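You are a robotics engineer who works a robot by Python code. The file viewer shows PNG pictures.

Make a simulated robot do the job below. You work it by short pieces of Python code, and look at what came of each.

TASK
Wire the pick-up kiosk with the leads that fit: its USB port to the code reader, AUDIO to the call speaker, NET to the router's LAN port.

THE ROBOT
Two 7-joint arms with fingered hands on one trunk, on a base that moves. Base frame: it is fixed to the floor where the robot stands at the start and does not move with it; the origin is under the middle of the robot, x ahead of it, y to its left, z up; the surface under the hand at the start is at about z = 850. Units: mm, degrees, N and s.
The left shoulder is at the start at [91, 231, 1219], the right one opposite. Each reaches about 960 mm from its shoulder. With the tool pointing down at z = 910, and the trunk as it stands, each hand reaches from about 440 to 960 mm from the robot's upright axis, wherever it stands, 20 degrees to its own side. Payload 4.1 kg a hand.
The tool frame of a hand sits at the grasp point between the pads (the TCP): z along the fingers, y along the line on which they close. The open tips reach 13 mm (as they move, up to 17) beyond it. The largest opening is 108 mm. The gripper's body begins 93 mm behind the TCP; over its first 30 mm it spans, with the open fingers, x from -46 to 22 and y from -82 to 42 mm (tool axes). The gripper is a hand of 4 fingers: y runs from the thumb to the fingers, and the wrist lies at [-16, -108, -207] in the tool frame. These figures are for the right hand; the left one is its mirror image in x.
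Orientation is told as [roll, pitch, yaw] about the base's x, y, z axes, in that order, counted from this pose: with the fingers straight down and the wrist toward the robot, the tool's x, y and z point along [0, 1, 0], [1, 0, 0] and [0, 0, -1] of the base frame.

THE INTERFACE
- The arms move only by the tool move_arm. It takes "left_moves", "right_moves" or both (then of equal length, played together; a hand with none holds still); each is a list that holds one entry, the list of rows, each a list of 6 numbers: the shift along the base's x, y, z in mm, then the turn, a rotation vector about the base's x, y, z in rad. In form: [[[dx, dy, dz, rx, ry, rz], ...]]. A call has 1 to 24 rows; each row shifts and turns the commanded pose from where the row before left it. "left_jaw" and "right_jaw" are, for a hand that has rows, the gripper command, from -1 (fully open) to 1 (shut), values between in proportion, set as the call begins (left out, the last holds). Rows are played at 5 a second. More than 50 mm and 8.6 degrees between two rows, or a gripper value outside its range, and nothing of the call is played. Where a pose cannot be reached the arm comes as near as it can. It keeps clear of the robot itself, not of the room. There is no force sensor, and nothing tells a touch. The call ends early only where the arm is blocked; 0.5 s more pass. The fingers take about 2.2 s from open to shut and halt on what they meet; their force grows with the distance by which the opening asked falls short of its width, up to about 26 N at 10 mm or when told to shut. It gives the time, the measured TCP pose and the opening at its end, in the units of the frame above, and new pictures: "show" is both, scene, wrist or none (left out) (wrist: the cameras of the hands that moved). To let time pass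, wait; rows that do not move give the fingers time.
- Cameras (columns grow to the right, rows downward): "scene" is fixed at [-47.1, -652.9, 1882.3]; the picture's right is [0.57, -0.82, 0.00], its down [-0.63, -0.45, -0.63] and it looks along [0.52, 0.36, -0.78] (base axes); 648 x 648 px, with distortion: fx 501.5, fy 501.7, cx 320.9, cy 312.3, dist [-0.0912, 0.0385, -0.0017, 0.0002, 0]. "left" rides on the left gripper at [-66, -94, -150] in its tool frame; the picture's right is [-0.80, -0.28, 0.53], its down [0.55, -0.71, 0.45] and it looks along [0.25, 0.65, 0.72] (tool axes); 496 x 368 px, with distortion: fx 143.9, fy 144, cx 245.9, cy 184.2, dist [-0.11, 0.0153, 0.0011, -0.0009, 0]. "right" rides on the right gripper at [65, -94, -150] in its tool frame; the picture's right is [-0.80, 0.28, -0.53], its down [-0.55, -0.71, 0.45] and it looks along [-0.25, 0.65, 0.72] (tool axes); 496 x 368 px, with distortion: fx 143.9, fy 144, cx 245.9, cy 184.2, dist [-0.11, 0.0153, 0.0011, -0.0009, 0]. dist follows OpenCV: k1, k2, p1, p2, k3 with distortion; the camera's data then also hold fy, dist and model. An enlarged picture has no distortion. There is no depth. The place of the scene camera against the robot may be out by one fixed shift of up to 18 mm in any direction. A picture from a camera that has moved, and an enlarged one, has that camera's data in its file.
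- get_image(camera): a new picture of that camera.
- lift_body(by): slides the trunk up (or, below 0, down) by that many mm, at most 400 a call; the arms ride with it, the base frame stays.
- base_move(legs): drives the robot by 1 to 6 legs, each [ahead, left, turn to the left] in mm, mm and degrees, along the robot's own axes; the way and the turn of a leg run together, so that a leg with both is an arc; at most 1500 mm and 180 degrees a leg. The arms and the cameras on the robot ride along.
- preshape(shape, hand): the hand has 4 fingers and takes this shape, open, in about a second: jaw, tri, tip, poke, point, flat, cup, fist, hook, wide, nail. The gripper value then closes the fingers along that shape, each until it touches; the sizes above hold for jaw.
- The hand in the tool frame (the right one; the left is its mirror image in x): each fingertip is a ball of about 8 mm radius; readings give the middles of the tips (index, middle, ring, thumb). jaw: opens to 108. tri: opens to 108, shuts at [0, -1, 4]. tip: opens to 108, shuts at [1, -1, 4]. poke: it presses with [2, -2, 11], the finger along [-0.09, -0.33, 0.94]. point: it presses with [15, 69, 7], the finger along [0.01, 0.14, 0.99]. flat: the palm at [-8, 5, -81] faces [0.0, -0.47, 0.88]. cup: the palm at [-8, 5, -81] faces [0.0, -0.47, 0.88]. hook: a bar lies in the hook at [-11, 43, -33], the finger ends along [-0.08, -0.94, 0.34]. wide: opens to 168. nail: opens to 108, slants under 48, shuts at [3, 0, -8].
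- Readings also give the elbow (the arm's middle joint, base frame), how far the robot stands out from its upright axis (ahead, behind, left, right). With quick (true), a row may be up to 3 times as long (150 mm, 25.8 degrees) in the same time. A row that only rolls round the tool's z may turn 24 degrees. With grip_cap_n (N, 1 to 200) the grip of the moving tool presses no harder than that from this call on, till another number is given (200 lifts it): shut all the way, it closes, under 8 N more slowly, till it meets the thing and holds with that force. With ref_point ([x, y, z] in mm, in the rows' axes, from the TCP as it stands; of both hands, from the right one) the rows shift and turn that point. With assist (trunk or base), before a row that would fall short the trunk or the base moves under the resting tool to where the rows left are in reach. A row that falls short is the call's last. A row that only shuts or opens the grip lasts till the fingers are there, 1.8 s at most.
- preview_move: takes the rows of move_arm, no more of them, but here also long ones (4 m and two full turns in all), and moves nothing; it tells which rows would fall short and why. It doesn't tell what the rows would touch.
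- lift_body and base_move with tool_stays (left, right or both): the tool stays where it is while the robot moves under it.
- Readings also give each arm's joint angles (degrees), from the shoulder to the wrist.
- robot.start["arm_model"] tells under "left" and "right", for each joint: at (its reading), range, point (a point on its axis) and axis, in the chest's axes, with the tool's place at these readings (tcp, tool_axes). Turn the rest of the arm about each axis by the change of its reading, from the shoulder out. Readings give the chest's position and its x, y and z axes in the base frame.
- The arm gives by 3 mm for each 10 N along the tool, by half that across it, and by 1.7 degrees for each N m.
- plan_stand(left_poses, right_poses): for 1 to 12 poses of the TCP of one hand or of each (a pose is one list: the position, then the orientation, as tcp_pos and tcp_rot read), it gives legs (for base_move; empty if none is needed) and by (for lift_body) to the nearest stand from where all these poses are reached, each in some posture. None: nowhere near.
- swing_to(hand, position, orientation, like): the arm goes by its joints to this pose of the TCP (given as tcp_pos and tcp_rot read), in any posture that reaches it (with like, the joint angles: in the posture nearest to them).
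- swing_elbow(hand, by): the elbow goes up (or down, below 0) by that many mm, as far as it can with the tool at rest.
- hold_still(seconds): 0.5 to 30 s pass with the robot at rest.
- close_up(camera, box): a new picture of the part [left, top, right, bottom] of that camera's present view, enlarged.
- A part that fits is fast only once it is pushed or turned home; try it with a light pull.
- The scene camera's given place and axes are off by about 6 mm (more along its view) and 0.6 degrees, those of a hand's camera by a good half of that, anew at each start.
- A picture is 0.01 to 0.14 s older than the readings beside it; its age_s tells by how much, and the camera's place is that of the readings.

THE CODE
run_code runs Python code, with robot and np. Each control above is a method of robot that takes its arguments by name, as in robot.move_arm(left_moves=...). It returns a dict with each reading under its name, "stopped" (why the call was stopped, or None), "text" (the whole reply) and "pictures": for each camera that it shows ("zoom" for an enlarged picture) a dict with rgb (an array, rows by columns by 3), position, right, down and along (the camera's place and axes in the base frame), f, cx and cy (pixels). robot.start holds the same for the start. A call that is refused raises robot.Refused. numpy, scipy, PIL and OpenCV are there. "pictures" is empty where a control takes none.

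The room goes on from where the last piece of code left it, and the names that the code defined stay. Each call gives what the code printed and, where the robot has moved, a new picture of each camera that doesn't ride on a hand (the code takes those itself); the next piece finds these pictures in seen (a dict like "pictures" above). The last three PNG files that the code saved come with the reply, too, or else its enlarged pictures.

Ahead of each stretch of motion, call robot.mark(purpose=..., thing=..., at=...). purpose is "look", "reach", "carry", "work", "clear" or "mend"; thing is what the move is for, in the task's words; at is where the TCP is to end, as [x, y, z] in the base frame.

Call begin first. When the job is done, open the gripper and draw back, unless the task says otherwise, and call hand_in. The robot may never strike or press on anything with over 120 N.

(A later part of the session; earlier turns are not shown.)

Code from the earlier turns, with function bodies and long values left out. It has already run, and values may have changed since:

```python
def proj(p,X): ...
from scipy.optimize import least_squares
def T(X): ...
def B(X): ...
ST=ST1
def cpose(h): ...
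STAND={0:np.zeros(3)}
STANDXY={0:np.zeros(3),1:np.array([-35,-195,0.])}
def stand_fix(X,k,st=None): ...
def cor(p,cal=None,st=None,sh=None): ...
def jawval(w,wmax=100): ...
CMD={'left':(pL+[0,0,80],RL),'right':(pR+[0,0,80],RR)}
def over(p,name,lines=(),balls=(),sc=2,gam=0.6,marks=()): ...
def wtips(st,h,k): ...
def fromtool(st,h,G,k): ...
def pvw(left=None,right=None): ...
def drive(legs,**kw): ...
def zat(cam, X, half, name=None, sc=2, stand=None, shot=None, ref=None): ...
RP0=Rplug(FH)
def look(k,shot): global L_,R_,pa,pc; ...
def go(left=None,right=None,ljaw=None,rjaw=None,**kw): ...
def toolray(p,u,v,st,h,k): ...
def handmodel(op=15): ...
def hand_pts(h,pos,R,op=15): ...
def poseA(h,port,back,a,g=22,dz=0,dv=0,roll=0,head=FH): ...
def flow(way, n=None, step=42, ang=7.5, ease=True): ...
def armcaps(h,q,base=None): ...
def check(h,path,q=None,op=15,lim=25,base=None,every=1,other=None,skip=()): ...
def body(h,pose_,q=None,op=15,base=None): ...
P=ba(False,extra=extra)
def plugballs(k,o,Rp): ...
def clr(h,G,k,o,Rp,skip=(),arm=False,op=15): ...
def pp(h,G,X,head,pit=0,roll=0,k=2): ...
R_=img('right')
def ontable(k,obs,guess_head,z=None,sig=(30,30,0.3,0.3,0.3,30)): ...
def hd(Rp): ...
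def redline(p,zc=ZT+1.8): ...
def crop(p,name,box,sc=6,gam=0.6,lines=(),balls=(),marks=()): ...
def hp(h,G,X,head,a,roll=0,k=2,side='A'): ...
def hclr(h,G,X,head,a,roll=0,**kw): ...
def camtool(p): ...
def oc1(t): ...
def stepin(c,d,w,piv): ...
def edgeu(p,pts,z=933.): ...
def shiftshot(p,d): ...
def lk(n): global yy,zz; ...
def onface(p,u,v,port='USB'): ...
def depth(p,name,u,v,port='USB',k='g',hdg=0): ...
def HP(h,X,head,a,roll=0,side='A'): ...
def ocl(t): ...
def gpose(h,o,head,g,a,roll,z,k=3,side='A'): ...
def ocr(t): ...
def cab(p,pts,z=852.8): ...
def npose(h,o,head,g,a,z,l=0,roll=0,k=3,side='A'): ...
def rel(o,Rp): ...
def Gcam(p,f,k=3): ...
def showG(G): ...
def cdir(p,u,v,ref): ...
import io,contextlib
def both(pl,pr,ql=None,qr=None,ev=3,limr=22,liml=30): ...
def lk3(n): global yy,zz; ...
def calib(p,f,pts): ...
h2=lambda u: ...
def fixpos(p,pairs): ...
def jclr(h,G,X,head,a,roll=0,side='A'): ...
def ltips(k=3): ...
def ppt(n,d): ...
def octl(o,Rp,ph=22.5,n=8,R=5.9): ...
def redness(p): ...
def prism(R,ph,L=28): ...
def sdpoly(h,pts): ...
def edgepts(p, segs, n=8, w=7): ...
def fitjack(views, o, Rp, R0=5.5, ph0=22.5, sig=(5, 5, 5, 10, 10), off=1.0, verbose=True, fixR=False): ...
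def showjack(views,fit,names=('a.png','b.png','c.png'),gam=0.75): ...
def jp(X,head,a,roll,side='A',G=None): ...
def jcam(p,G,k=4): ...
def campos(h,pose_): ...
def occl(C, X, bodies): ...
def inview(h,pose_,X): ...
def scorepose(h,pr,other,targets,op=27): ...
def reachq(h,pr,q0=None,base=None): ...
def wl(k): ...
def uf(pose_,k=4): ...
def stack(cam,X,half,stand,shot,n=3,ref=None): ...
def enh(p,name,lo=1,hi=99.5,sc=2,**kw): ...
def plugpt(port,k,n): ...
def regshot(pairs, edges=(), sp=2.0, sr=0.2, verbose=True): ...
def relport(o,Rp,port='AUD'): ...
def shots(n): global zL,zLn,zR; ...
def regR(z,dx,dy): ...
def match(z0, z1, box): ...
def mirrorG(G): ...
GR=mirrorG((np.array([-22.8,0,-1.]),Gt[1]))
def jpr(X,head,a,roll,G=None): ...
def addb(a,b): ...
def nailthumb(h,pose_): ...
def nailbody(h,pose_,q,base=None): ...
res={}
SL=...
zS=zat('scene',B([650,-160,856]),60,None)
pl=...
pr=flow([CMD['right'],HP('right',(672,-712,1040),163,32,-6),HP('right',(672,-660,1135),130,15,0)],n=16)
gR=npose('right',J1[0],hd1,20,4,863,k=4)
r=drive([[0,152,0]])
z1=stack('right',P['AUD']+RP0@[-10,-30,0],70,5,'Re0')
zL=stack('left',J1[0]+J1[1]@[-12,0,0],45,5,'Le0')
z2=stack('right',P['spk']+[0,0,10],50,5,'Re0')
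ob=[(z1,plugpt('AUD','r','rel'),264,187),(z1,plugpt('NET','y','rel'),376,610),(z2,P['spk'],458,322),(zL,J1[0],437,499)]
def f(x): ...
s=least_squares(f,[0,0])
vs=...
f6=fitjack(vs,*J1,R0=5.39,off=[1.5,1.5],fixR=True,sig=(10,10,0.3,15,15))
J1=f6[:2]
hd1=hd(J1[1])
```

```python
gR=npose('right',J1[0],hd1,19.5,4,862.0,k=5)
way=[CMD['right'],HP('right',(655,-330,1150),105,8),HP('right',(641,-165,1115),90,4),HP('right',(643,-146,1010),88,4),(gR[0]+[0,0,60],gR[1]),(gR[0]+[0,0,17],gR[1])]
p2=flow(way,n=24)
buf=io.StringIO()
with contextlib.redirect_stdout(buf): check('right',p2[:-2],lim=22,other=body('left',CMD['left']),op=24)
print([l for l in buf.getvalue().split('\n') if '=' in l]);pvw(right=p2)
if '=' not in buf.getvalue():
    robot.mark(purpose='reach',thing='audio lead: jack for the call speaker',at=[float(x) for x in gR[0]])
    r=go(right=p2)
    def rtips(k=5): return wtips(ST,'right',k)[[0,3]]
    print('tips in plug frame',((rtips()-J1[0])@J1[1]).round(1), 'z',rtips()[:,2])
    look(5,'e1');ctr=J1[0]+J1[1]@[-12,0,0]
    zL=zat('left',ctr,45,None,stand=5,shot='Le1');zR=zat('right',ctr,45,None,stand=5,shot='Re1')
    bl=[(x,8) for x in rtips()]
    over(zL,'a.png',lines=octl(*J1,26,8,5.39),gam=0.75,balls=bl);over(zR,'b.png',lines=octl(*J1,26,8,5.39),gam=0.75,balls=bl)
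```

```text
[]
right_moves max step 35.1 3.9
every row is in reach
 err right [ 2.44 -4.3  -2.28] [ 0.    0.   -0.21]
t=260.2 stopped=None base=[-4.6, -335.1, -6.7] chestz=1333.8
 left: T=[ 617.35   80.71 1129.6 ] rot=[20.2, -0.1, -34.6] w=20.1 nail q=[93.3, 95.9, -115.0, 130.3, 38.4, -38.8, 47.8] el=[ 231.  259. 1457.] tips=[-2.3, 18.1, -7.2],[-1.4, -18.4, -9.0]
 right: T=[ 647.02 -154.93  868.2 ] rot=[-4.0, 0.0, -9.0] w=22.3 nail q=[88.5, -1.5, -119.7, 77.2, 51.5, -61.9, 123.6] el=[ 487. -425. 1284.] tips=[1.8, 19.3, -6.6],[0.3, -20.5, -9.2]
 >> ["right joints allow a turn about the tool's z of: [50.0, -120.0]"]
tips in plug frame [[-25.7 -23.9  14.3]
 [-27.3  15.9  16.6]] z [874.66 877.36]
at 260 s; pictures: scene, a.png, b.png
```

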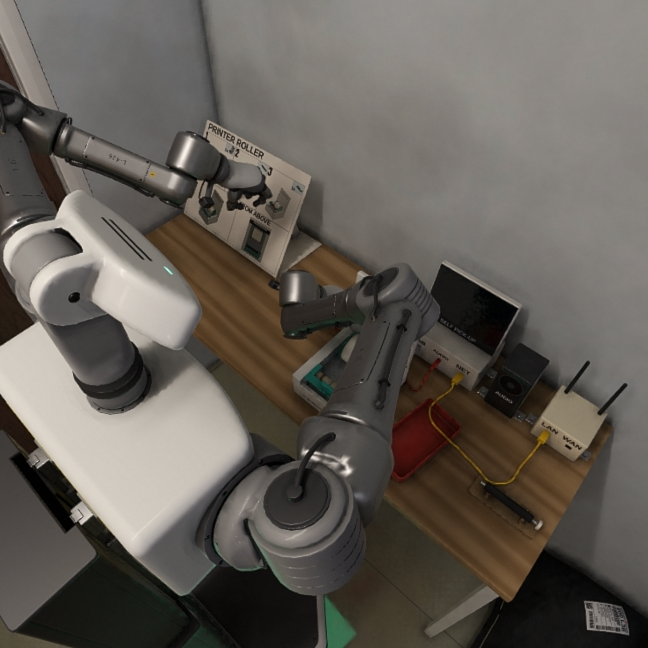

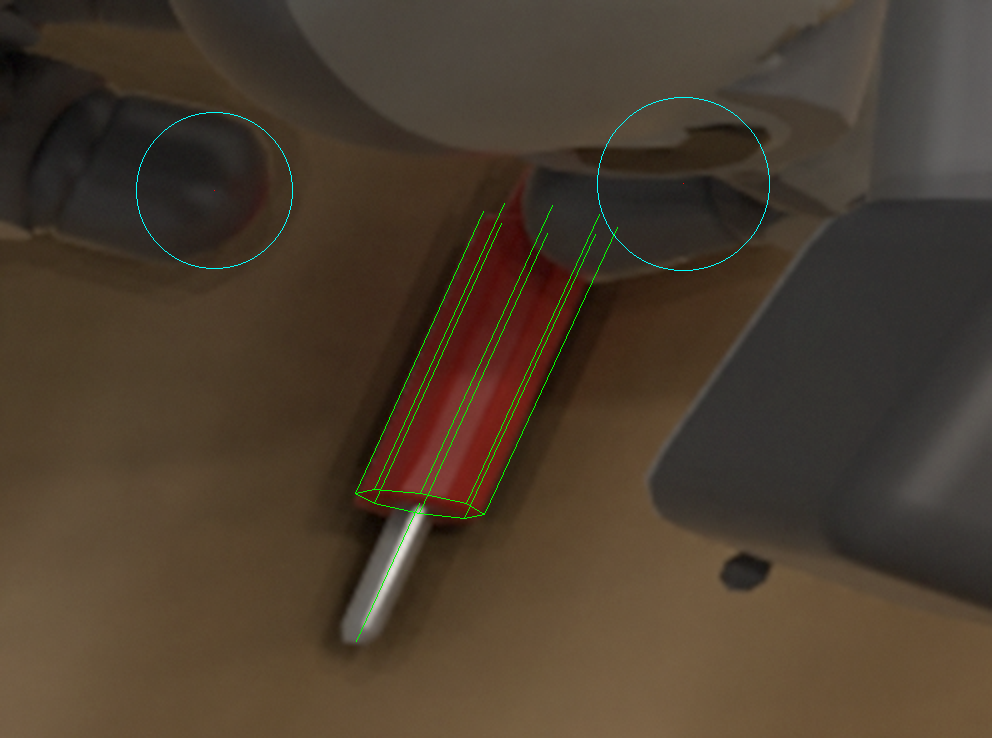

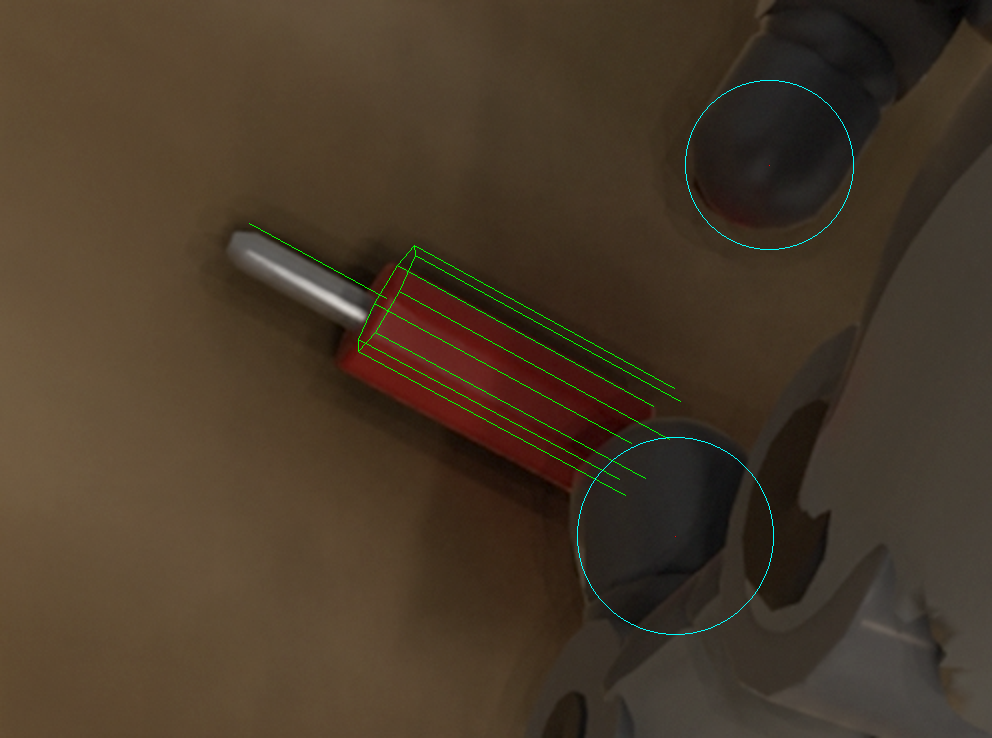

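```python
vs=[(zR,edgepts(zR,[(400,266,630,396),(350,371,560,484)],w=7),[('tc',246,249),('f0',366,313)])]
f7=fitjack(vs,*J1,R0=5.39,off=[0.05],fixR=True,sig=(10,10,0.2,1,3))
t,R=camtool(R_);t,Rz=stand_fix(t,5);R=Rz@R
tc=t+np.array(ST['right_fingertips'])[[0,3]]@R.T
print('by cam',((tc-f7[0])@f7[1]).round(1),tc[:,2],'by reading',((rtips()-f7[0])@f7[1]).round(1))
mid=(tc.mean(0)+rtips().mean(0))/2
want=f7[0]+f7[1]@[-19.8,0,0]+[0,0,2.5]
dlt=want-mid;print(T(dlt))
```

```text
jack at [ 641.17 -129.99  856.29] pitch(up) -9.3 head 88.3 ph 31.4 R 5.39 offs [-0.  0.] rms 0.21
by cam [[-25.7 -27.6  15.6]
 [-27.3  12.2  17.9]] [875.7  878.46] by reading [[-26.7 -26.3  14.3]
 [-28.3  13.5  16.7]]
[ -6.97   4.69 -14.55]
at 260 s; pictures: none, as the robot has not moved
```

```python
c=CMD['right'];d=dlt+B([-0.4,0,0])
r=go(right=[(c[0]+d*[0.65,0.65,0.1],c[1]),(c[0]+d*[1,1,0.35],c[1]),(c[0]+d*[1,1,0.75],c[1]),(c[0]+d,c[1])])
look(5,'e2')
zL=zat('left',ctr,45,None,stand=5,shot='Le2');zR=zat('right',ctr,45,None,stand=5,shot='Re2')
print('tips in plug frame',((rtips()-f7[0])@f7[1]).round(1), 'z',rtips()[:,2])
bl=[(x,8) for x in rtips()]
over(zL,'a.png',gam=0.7,balls=bl);over(zR,'b.png',lines=octl(*f7[:2],31,8,5.39),gam=0.7,balls=bl)
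```

```text
err right [-0.51 -3.84  0.77] [ 0.    0.   -0.21]
t=261.5 stopped=None base=[-4.6, -335.1, -6.7] chestz=1334.2
 left: T=[ 617.25   80.7  1129.7 ] rot=[20.2, -0.2, -34.6] w=20.1 nail q=[93.2, 95.9, -115.0, 130.3, 38.3, -38.8, 47.9] el=[ 231.  259. 1457.] tips=[-2.3, 18.1, -7.2],[-1.4, -18.4, -9.0]
 right: T=[ 636.69 -149.78  856.7 ] rot=[-4.0, 0.0, -9.0] w=22.3 nail q=[81.6, -1.1, -113.5, 75.3, 45.5, -67.4, 119.2] el=[ 479. -439. 1247.] tips=[1.8, 19.3, -6.6],[0.3, -20.5, -9.2]
 >> ["right joints allow a turn about the tool's z of: [40.0, -120.0]"]
tips in plug frame [[-20.  -15.9   3.7]
 [-21.7  23.9   6. ]] z [863.16 865.86]
at 261 s; pictures: scene, a.png, b.png
```

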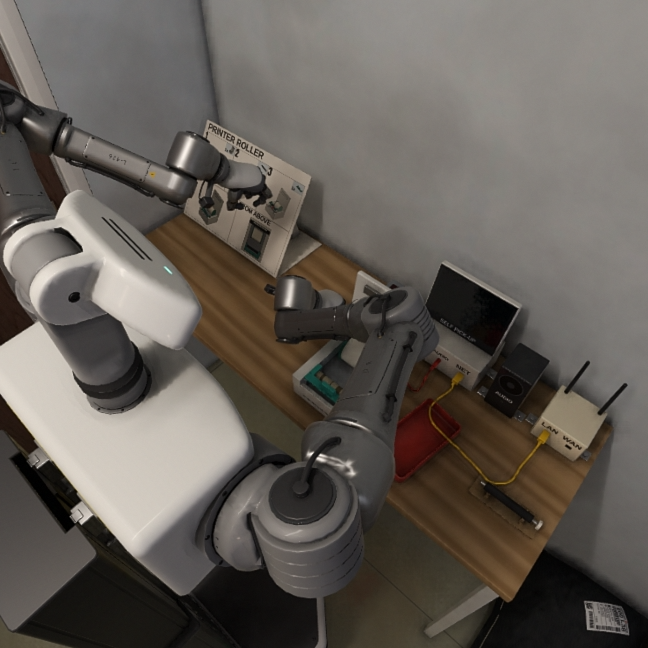

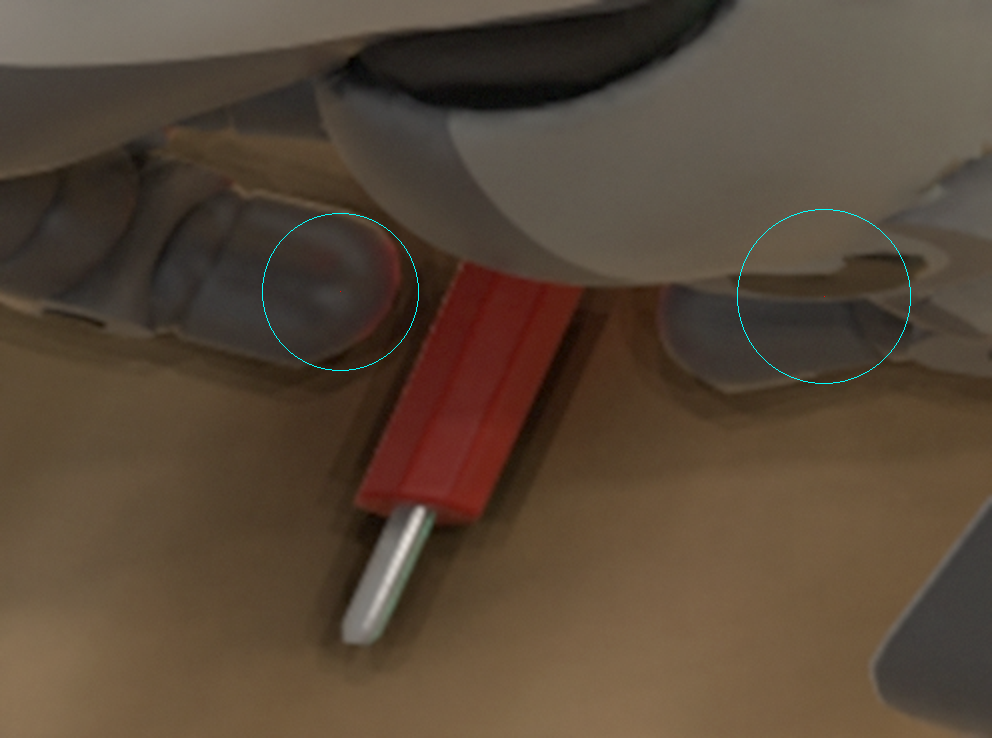

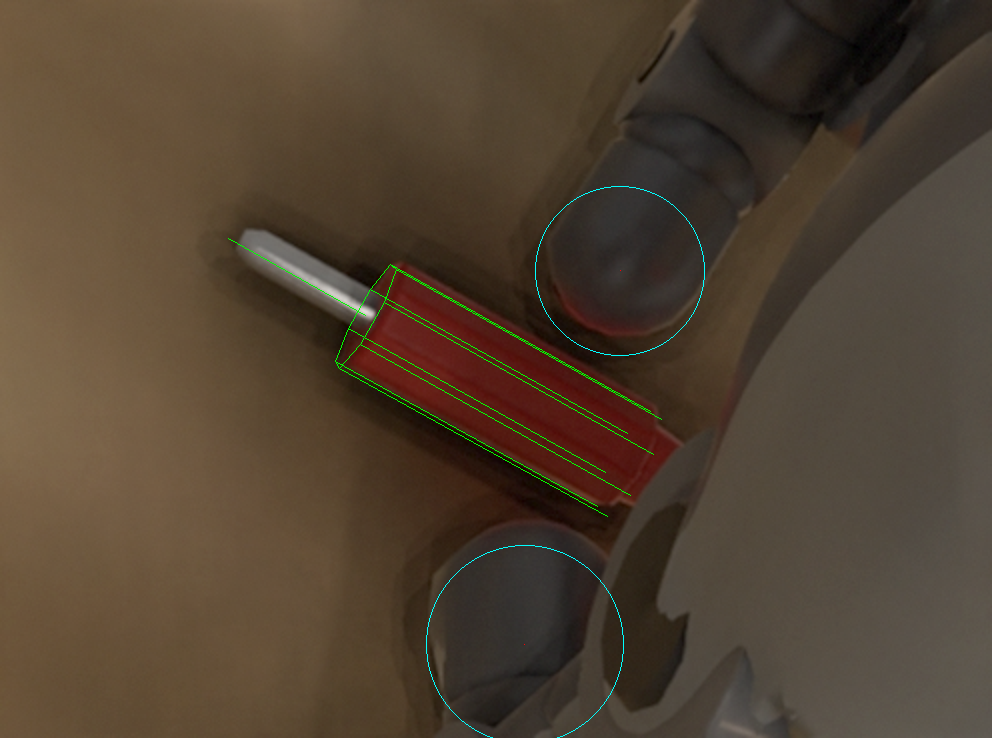

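```python
c=CMD['right']
r=go(right=[(c[0]+B([2.3,0.3,-2.8]),c[1])])
look(5,'e3')
zL=zat('left',ctr,45,None,stand=5,shot='Le3');zR=zat('right',ctr,45,None,stand=5,shot='Re3')
print('tips in plug frame',((rtips()-f7[0])@f7[1]).round(1), 'z',rtips()[:,2])
t,R=camtool(R_);t,Rz=stand_fix(t,5);R=Rz@R;tc=t+np.array(ST['right_fingertips'])[[0,3]]@R.T;print('by cam',((tc-f7[0])@f7[1]).round(1),tc[:,2])
bl=[(x,8) for x in rtips()]
over(zL,'a.png',gam=0.7,balls=bl);over(zR,'b.png',lines=octl(*f7[:2],31,8,5.39),gam=0.7,balls=bl)
```

```text
err right [-0.45 -3.65  1.87] [ 0.    0.   -0.21]
t=262.1 stopped=None base=[-4.6, -335.1, -6.7] chestz=1334.2
 left: T=[ 617.34   80.81 1129.6 ] rot=[20.2, -0.1, -34.6] w=20.1 nail q=[93.2, 95.9, -115.0, 130.3, 38.3, -38.8, 47.9] el=[ 231.  259. 1457.] tips=[-2.3, 18.1, -7.2],[-1.4, -18.4, -9.0]
 right: T=[ 639.05 -149.28  855.  ] rot=[-4.0, 0.0, -9.0] w=22.3 nail q=[81.2, -1.4, -113.7, 74.4, 45.5, -67.0, 118.9] el=[ 477. -439. 1246.] tips=[1.8, 19.3, -6.6],[0.3, -20.5, -9.2]
 >> ["right joints allow a turn about the tool's z of: [40.0, -110.0]"]
tips in plug frame [[-19.2 -18.2   2.2]
 [-20.8  21.6   4.5]] z [861.46 864.16]
by cam [[-19.  -20.5   0.7]
 [-20.6  19.3   3.1]] [859.94 862.77]
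at 262 s; pictures: scene, a.png, b.png
```

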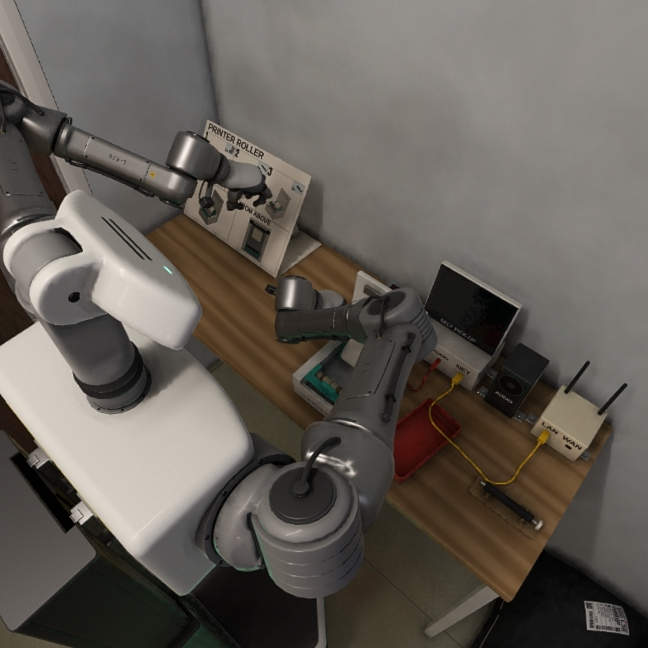

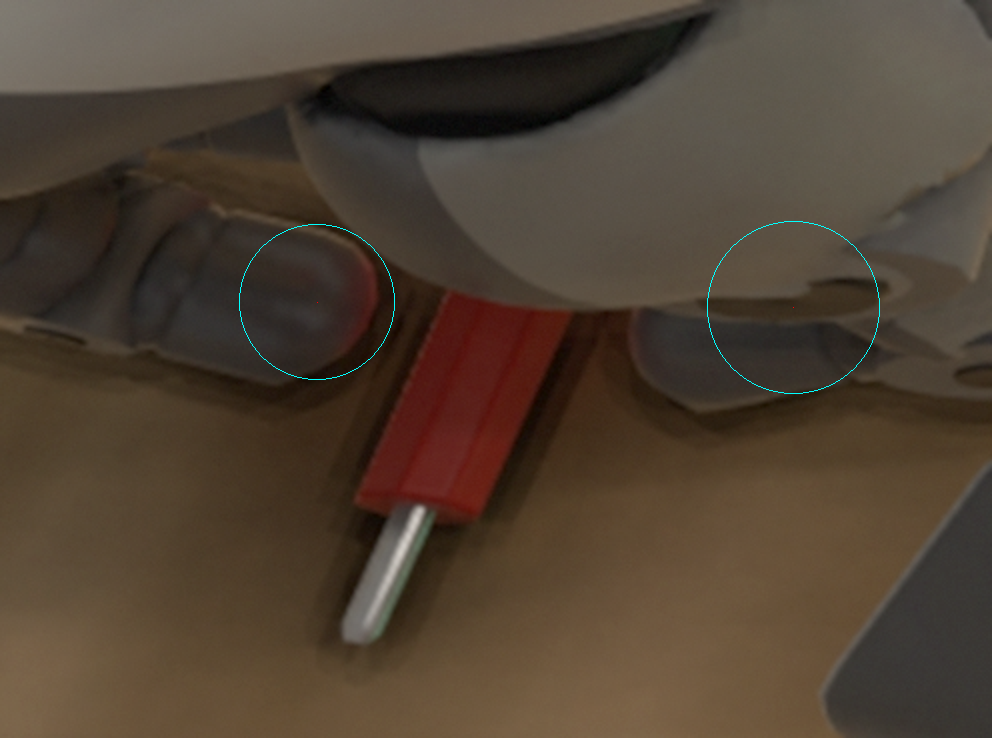

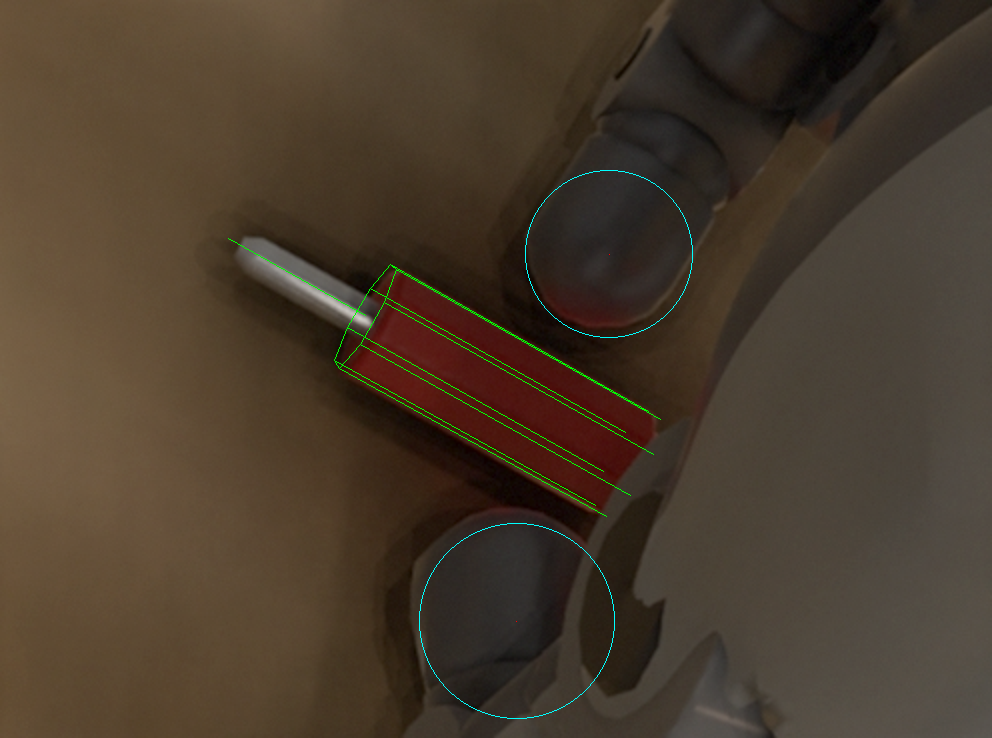

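```python
c=CMD['right']
r=go(right=[c],rjaw=1,grip_cap_n=5)
look(5,'e4')
zL=zat('left',ctr,45,None,stand=5,shot='Le4');zR=zat('right',ctr,45,None,stand=5,shot='Re4')
over(zL,'a.png',gam=0.7);over(zR,'b.png',gam=0.7)
```

```text
err right [-0.5  -4.05  1.77] [ 0.    0.   -0.21]
t=263.6 stopped=None base=[-4.6, -335.1, -6.7] chestz=1334.2
 left: T=[ 617.24   80.8  1129.6 ] rot=[20.2, -0.1, -34.6] w=20.1 nail q=[93.2, 95.9, -115.0, 130.3, 38.3, -38.8, 47.9] el=[ 231.  259. 1457.] tips=[-2.3, 18.1, -7.2],[-1.4, -18.4, -9.0]
 right: T=[ 639.   -149.69  854.9 ] rot=[-4.0, 0.0, -9.0] w=4.5 nail q=[81.2, -1.3, -113.7, 74.5, 45.4, -67.0, 119.0] el=[ 477. -439. 1246.] tips=[2.6, 9.8, -6.6],[1.9, -12.2, -9.4]
 >> ["right joints allow a turn about the tool's z of: [40.0, -110.0]"]
at 264 s; pictures: scene, a.png, b.png
```

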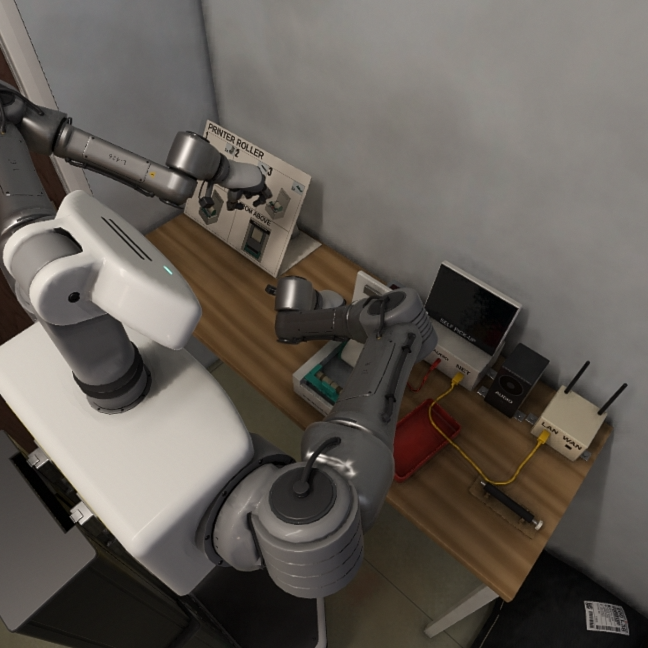

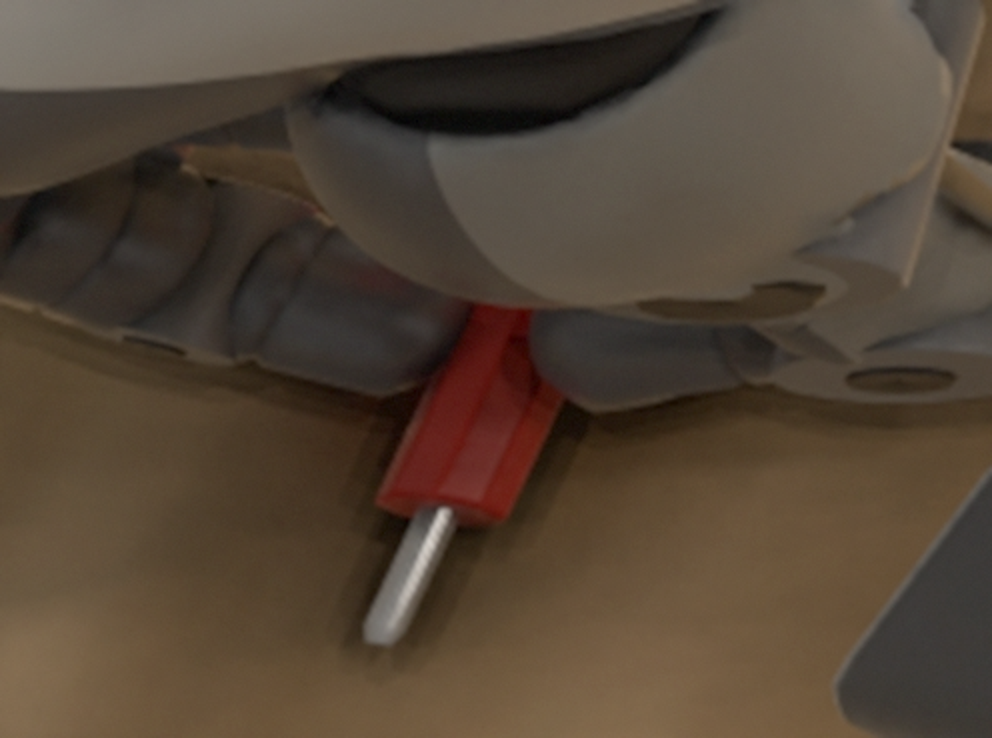

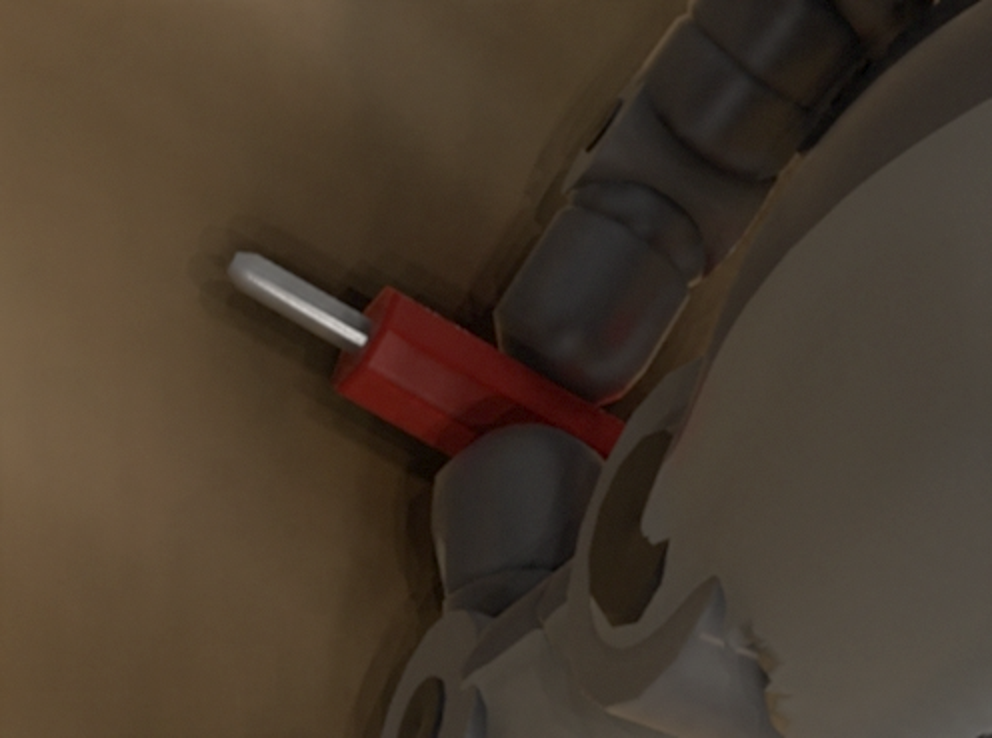

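```python
c=CMD['right']
robot.mark(purpose='carry',thing='audio lead: jack for the call speaker',at=[float(x) for x in P['spk']])
r=go(right=[(c[0]+[0,0,d],c[1]) for d in (5,13,21,29)])
look(5,'e5');ctr2=ctr+[0,0,29]
zL=zat('left',ctr2,45,None,stand=5,shot='Le5');zR=zat('right',ctr2,45,None,stand=5,shot='Re5')
over(zL,'a.png',gam=0.7);over(zR,'b.png',gam=0.7)
```

```text
err right [-2.2  -4.97  1.27] [-0.    0.   -0.11]
t=264.8 stopped=None base=[-4.6, -335.1, -6.7] chestz=1334.2
 left: T=[ 617.14   80.79 1129.7 ] rot=[20.2, -0.2, -34.6] w=20.1 nail q=[93.2, 95.9, -115.0, 130.3, 38.3, -38.8, 47.9] el=[ 231.  259. 1457.] tips=[-2.3, 18.1, -7.2],[-1.4, -18.4, -9.0]
 right: T=[ 637.3  -150.61  883.4 ] rot=[-4.0, 0.0, -8.9] w=4.5 nail q=[83.7, 0.9, -111.2, 79.1, 46.3, -69.6, 118.8] el=[ 489. -444. 1264.] tips=[2.6, 9.8, -6.6],[1.6, -11.6, -8.7]
 >> ["right joints allow a turn about the tool's z of: [50.0, -120.0]"]
at 265 s; pictures: scene, a.png, b.png
```

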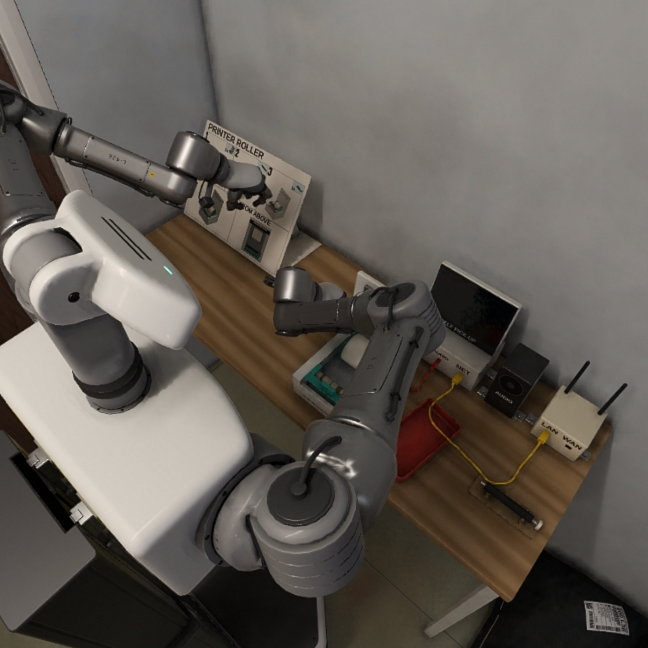

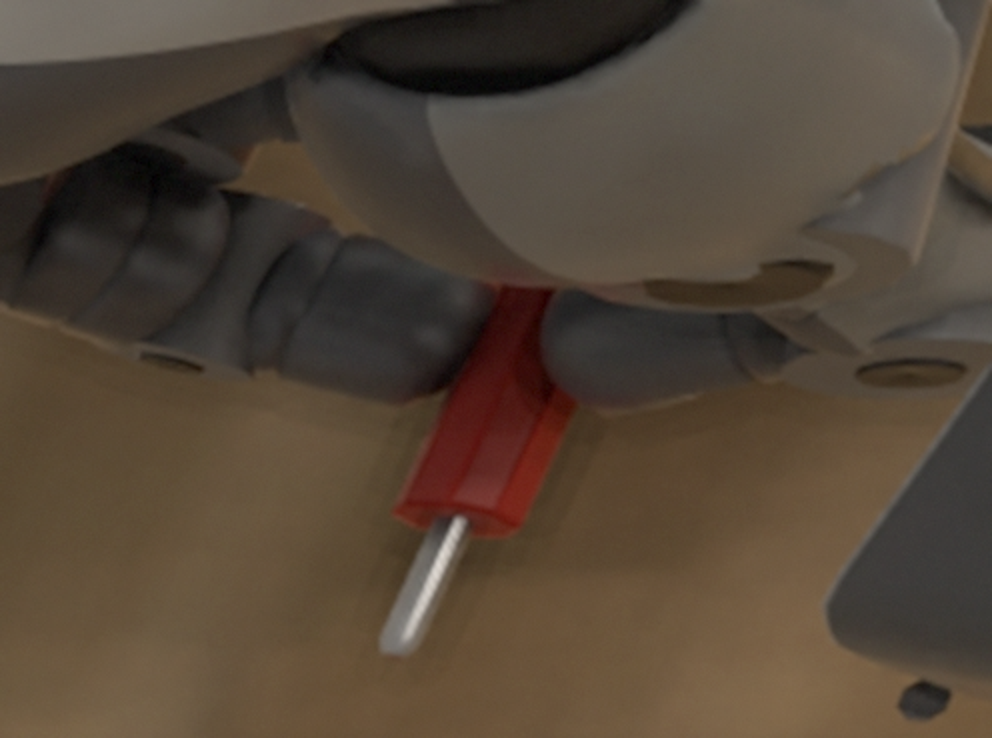

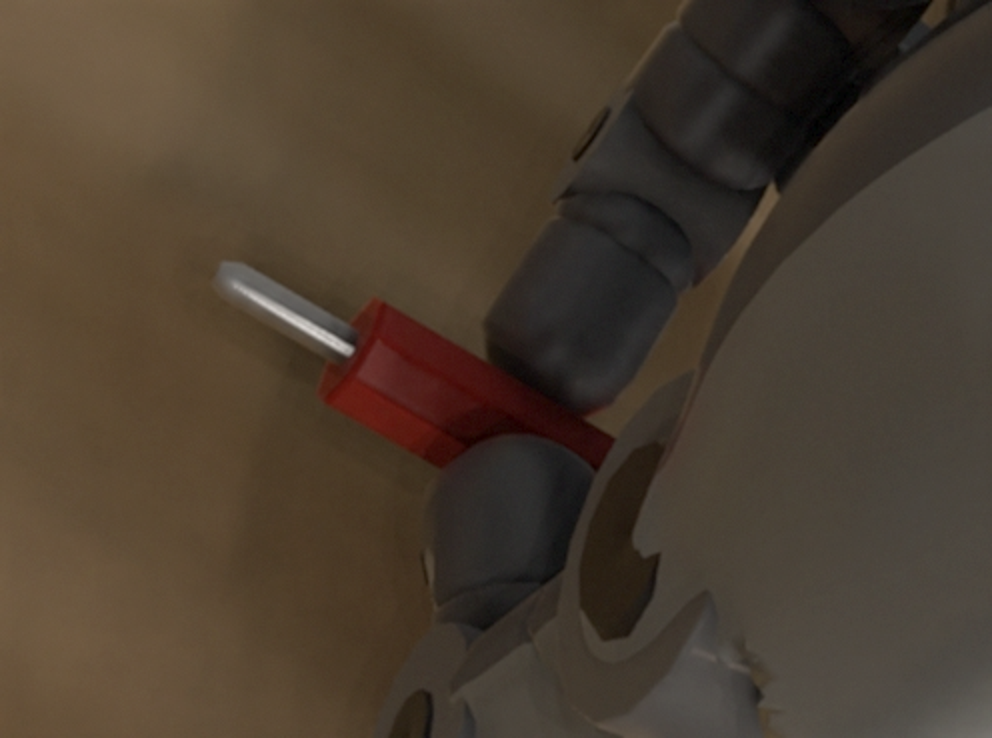

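```python
c=CMD['right']
r=go(right=[(c[0]+[0,0,d]+B([d*0.4,0,0]),c[1]) for d in (3,6,9,12,15,18)],rjaw=1,grip_cap_n=200)
look(5,'e6');ctr2=ctr+[0,0,47]+B([7,0,0])
zL=zat('left',ctr2,45,None,stand=5,shot='Le6');zR=zat('right',ctr2,45,None,stand=5,shot='Re6')
over(zL,'a.png',gam=0.7);over(zR,'b.png',gam=0.7)
```

```text
err right [-0.01 -5.1   0.17] [ 0.    0.   -0.21]
t=266.4 stopped=None base=[-4.6, -335.1, -6.7] chestz=1335.3
 left: T=[ 617.33   80.91 1129.6 ] rot=[20.2, -0.1, -34.6] w=20.1 nail q=[92.7, 95.7, -115.0, 130.1, 37.5, -38.6, 48.4] el=[ 232.  256. 1460.] tips=[-2.3, 18.1, -7.2],[-1.4, -18.4, -9.0]
 right: T=[ 646.69 -150.74  900.3 ] rot=[-4.0, 0.0, -9.0] w=2.9 nail q=[85.1, 1.7, -110.3, 79.6, 47.6, -69.6, 117.7] el=[ 492. -448. 1277.] tips=[3.5, 8.7, -8.5],[1.9, -9.4, -9.6]
 >> ["right joints allow a turn about the tool's z of: [50.0, -120.0]"]
at 266 s; pictures: scene, a.png, b.png
```

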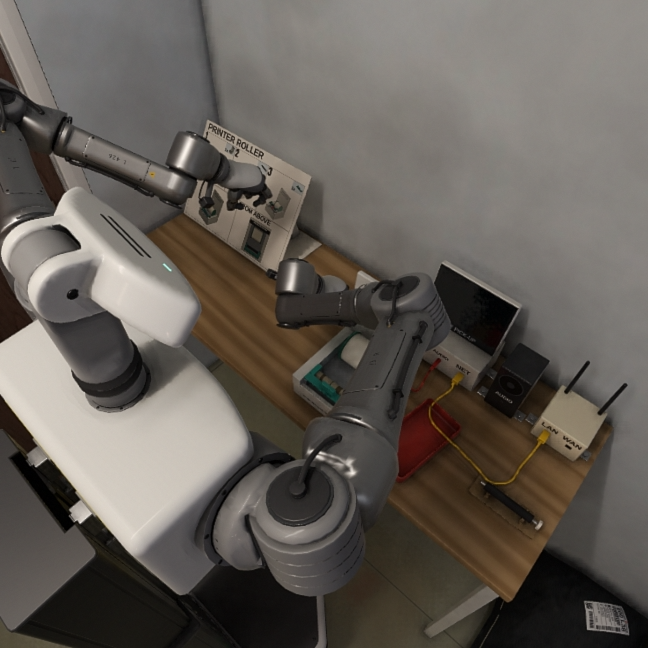

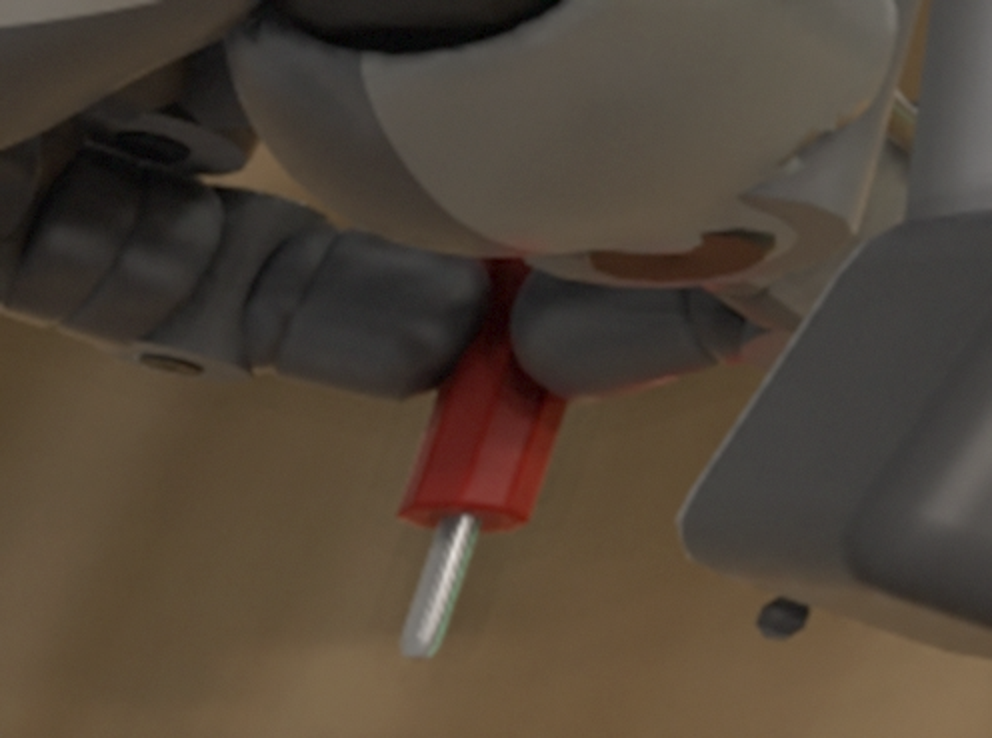

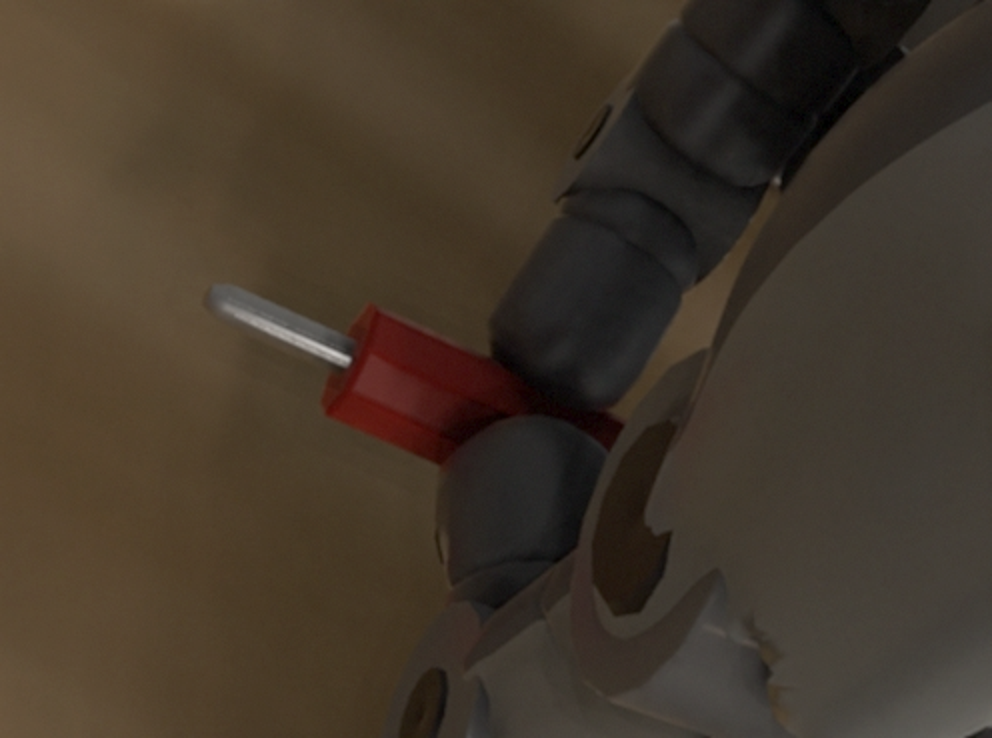

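```python
oj,Rj=fromtool(ST,'right',GR,5)
vs=[(zR,edgepts(zR,[(385,312,485,354),(335,418,430,460)],w=7),[('tc',222,301),('f0',350,354)]),
    (zL,edgepts(zL,[(436,402,403,505),(562,410,530,512)],w=7),[('tc',420,641),('f0',461,516)])]
f8=fitjack(vs,oj,Rj,R0=5.39,off=[0.05,3],fixR=True,sig=(1,1,1,2,5))
GR1=Gcam(zR,f8[:2],5);showG(GR1);zR6=zR
for roll in (12,22):
    L_c=[o for o in res[roll] if o[0][1]>-505 and o[5]>=30 and o[6]>=45]
    print(roll,len(L_c))
    for o in sorted(L_c,key=lambda o:o[11])[:10]: print('  ',[float(x) for x in o[0]],*o[1:])
```

```text
jack at [ 645.59 -131.2   899.78] pitch(up) -11.3 head 92.7 ph 31.9 R 5.39 offs [ 0.    0.01 -3.33 -0.99] rms 0.89
G [19.8 -2.5  0.3] a0 -7.4 yaw -4.5 roll -0.0
12 40
   [591.0, -503.0, 936.0] -244 61 -53 clr 30 55 occ 3.2 [ 560. -337. 1020.] az 59 el 22 342 [17. 21.] [  80.   21. -117.   99.    1.  -26.  -38.]
   [551.0, -501.0, 954.0] -237 73 -24 clr 31 60 occ 6.6 [ 541. -313.  974.] az 58 el 14 357 [28. 27.] [ 57.  29. -90.  90. -58.   9.  14.]
   [599.0, -488.0, 933.0] -227 63 -39 clr 33 53 occ 3.7 [ 537. -322. 1000.] az 57 el 18 358 [ 9. 20.] [  76.   23. -114.   99.   -5.  -27.  -17.]
   [520.0, -500.0, 956.0] -246 58 -7 clr 47 59 occ 4.8 [ 537. -315.  991.] az 58 el 16 362 [26. 43.] [ 63.  28. -95.  89. -37.  22.  16.]
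   [596.0, -487.0, 940.0] -225 63 -27 clr 43 51 occ 4.8 [ 537. -315.  991.] az 58 el 16 362 [10. 20.] [  75.   25. -112.   96.  -20.  -17.    5.]
   [519.0, -502.0, 985.0] -244 77 -23 clr 49 46 occ 4.7 [ 537. -314.  994.] az 58 el 17 363 [40. 29.] [ 50.  30. -80.  93. -62.  21.   9.]
   [607.0, -470.0, 931.0] -234 54 -27 clr 30 50 occ 7.1 [ 567. -300. 1005.] az 63 el 18 364 [ 6. 24.] [  81.   25. -117.   91.  -18.   -4.    9.]
   [609.0, -472.0, 940.0] -232 57 -26 clr 30 50 occ 7.1 [ 567. -300. 1005.] az 63 el 18 364 [ 7. 22.] [  79.   27. -114.   92.  -22.   -5.   10.]
   [524.0, -492.0, 968.0] -242 75 -16 clr 31 65 occ 7.1 [ 534. -304.  970.] az 58 el 13 367 [35. 33.] [ 45.  29. -76.  91. -59.  25.   9.]
   [542.0, -494.0, 955.0] -239 59 -8 clr 45 51 occ 5.4 [ 536. -308.  988.] az 58 el 16 367 [21. 36.] [ 63.  29. -95.  90. -37.  15.  18.]
22 157
   [614.0, -498.0, 956.0] -189 71 -16 clr 32 48 occ 3.0 [ 467. -380.  969.] az 42 el 13 352 [6. 4.] [  64.   17. -105.   97.  -20.  -54.   14.]
   [625.0, -482.0, 957.0] -213 82 -45 clr 33 76 occ 10.8 [ 546. -314.  992.] az 59 el 17 358 [8. 8.] [  70.   24. -110.   96.  -23.  -34.  -16.]
   [549.0, -488.0, 995.0] -248 67 -10 clr 33 56 occ 11.9 [ 574. -302. 1009.] az 64 el 19 361 [34. 34.] [ 57.  30. -83.  87. -43.  32.  10.]
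   [587.0, -498.0, 954.0] -212 76 -33 clr 45 71 occ 7.5 [ 500. -332.  982.] az 51 el 15 366 [13. 13.] [  68.   23. -109.  100.  -23.  -37.   -6.]
   [562.0, -497.0, 974.0] -237 64 -36 clr 61 62 occ 6.3 [ 533. -320. 1035.] az 57 el 23 374 [22. 21.] [  82.   26. -116.  103.  -17.  -17.   -6.]
   [535.0, -502.0, 987.0] -233 64 3 clr 52 55 occ 9.0 [ 511. -314.  989.] az 54 el 15 375 [26. 35.] [ 52.  30. -82.  93. -43.  17.  23.]
   [529.0, -490.0, 958.0] -235 63 0 clr 31 83 occ 10.4 [ 512. -302.  967.] az 56 el 12 380 [22. 37.] [ 51.  30. -84.  91. -44.  18.  20.]
   [561.0, -486.0, 954.0] -226 62 -25 clr 58 75 occ 8.0 [ 505. -312. 1005.] az 54 el 17 385 [14. 24.] [  75.   27. -112.  103.  -17.  -21.    3.]
   [599.0, -472.0, 978.0] -190 83 -35 clr 55 57 occ 4.2 [ 463. -343.  994.] az 46 el 16 386 [4. 1.] [  66.   19. -108.  104.  -18.  -63.   -8.]
   [552.0, -504.0, 945.0] -205 63 -14 clr 41 75 occ 3.1 [ 442. -354.  976.] az 42 el 13 388 [ 9. 19.] [  65.   22. -106.  104.  -18.  -41.   12.]
at 266 s; pictures: none, as the robot has not moved
```

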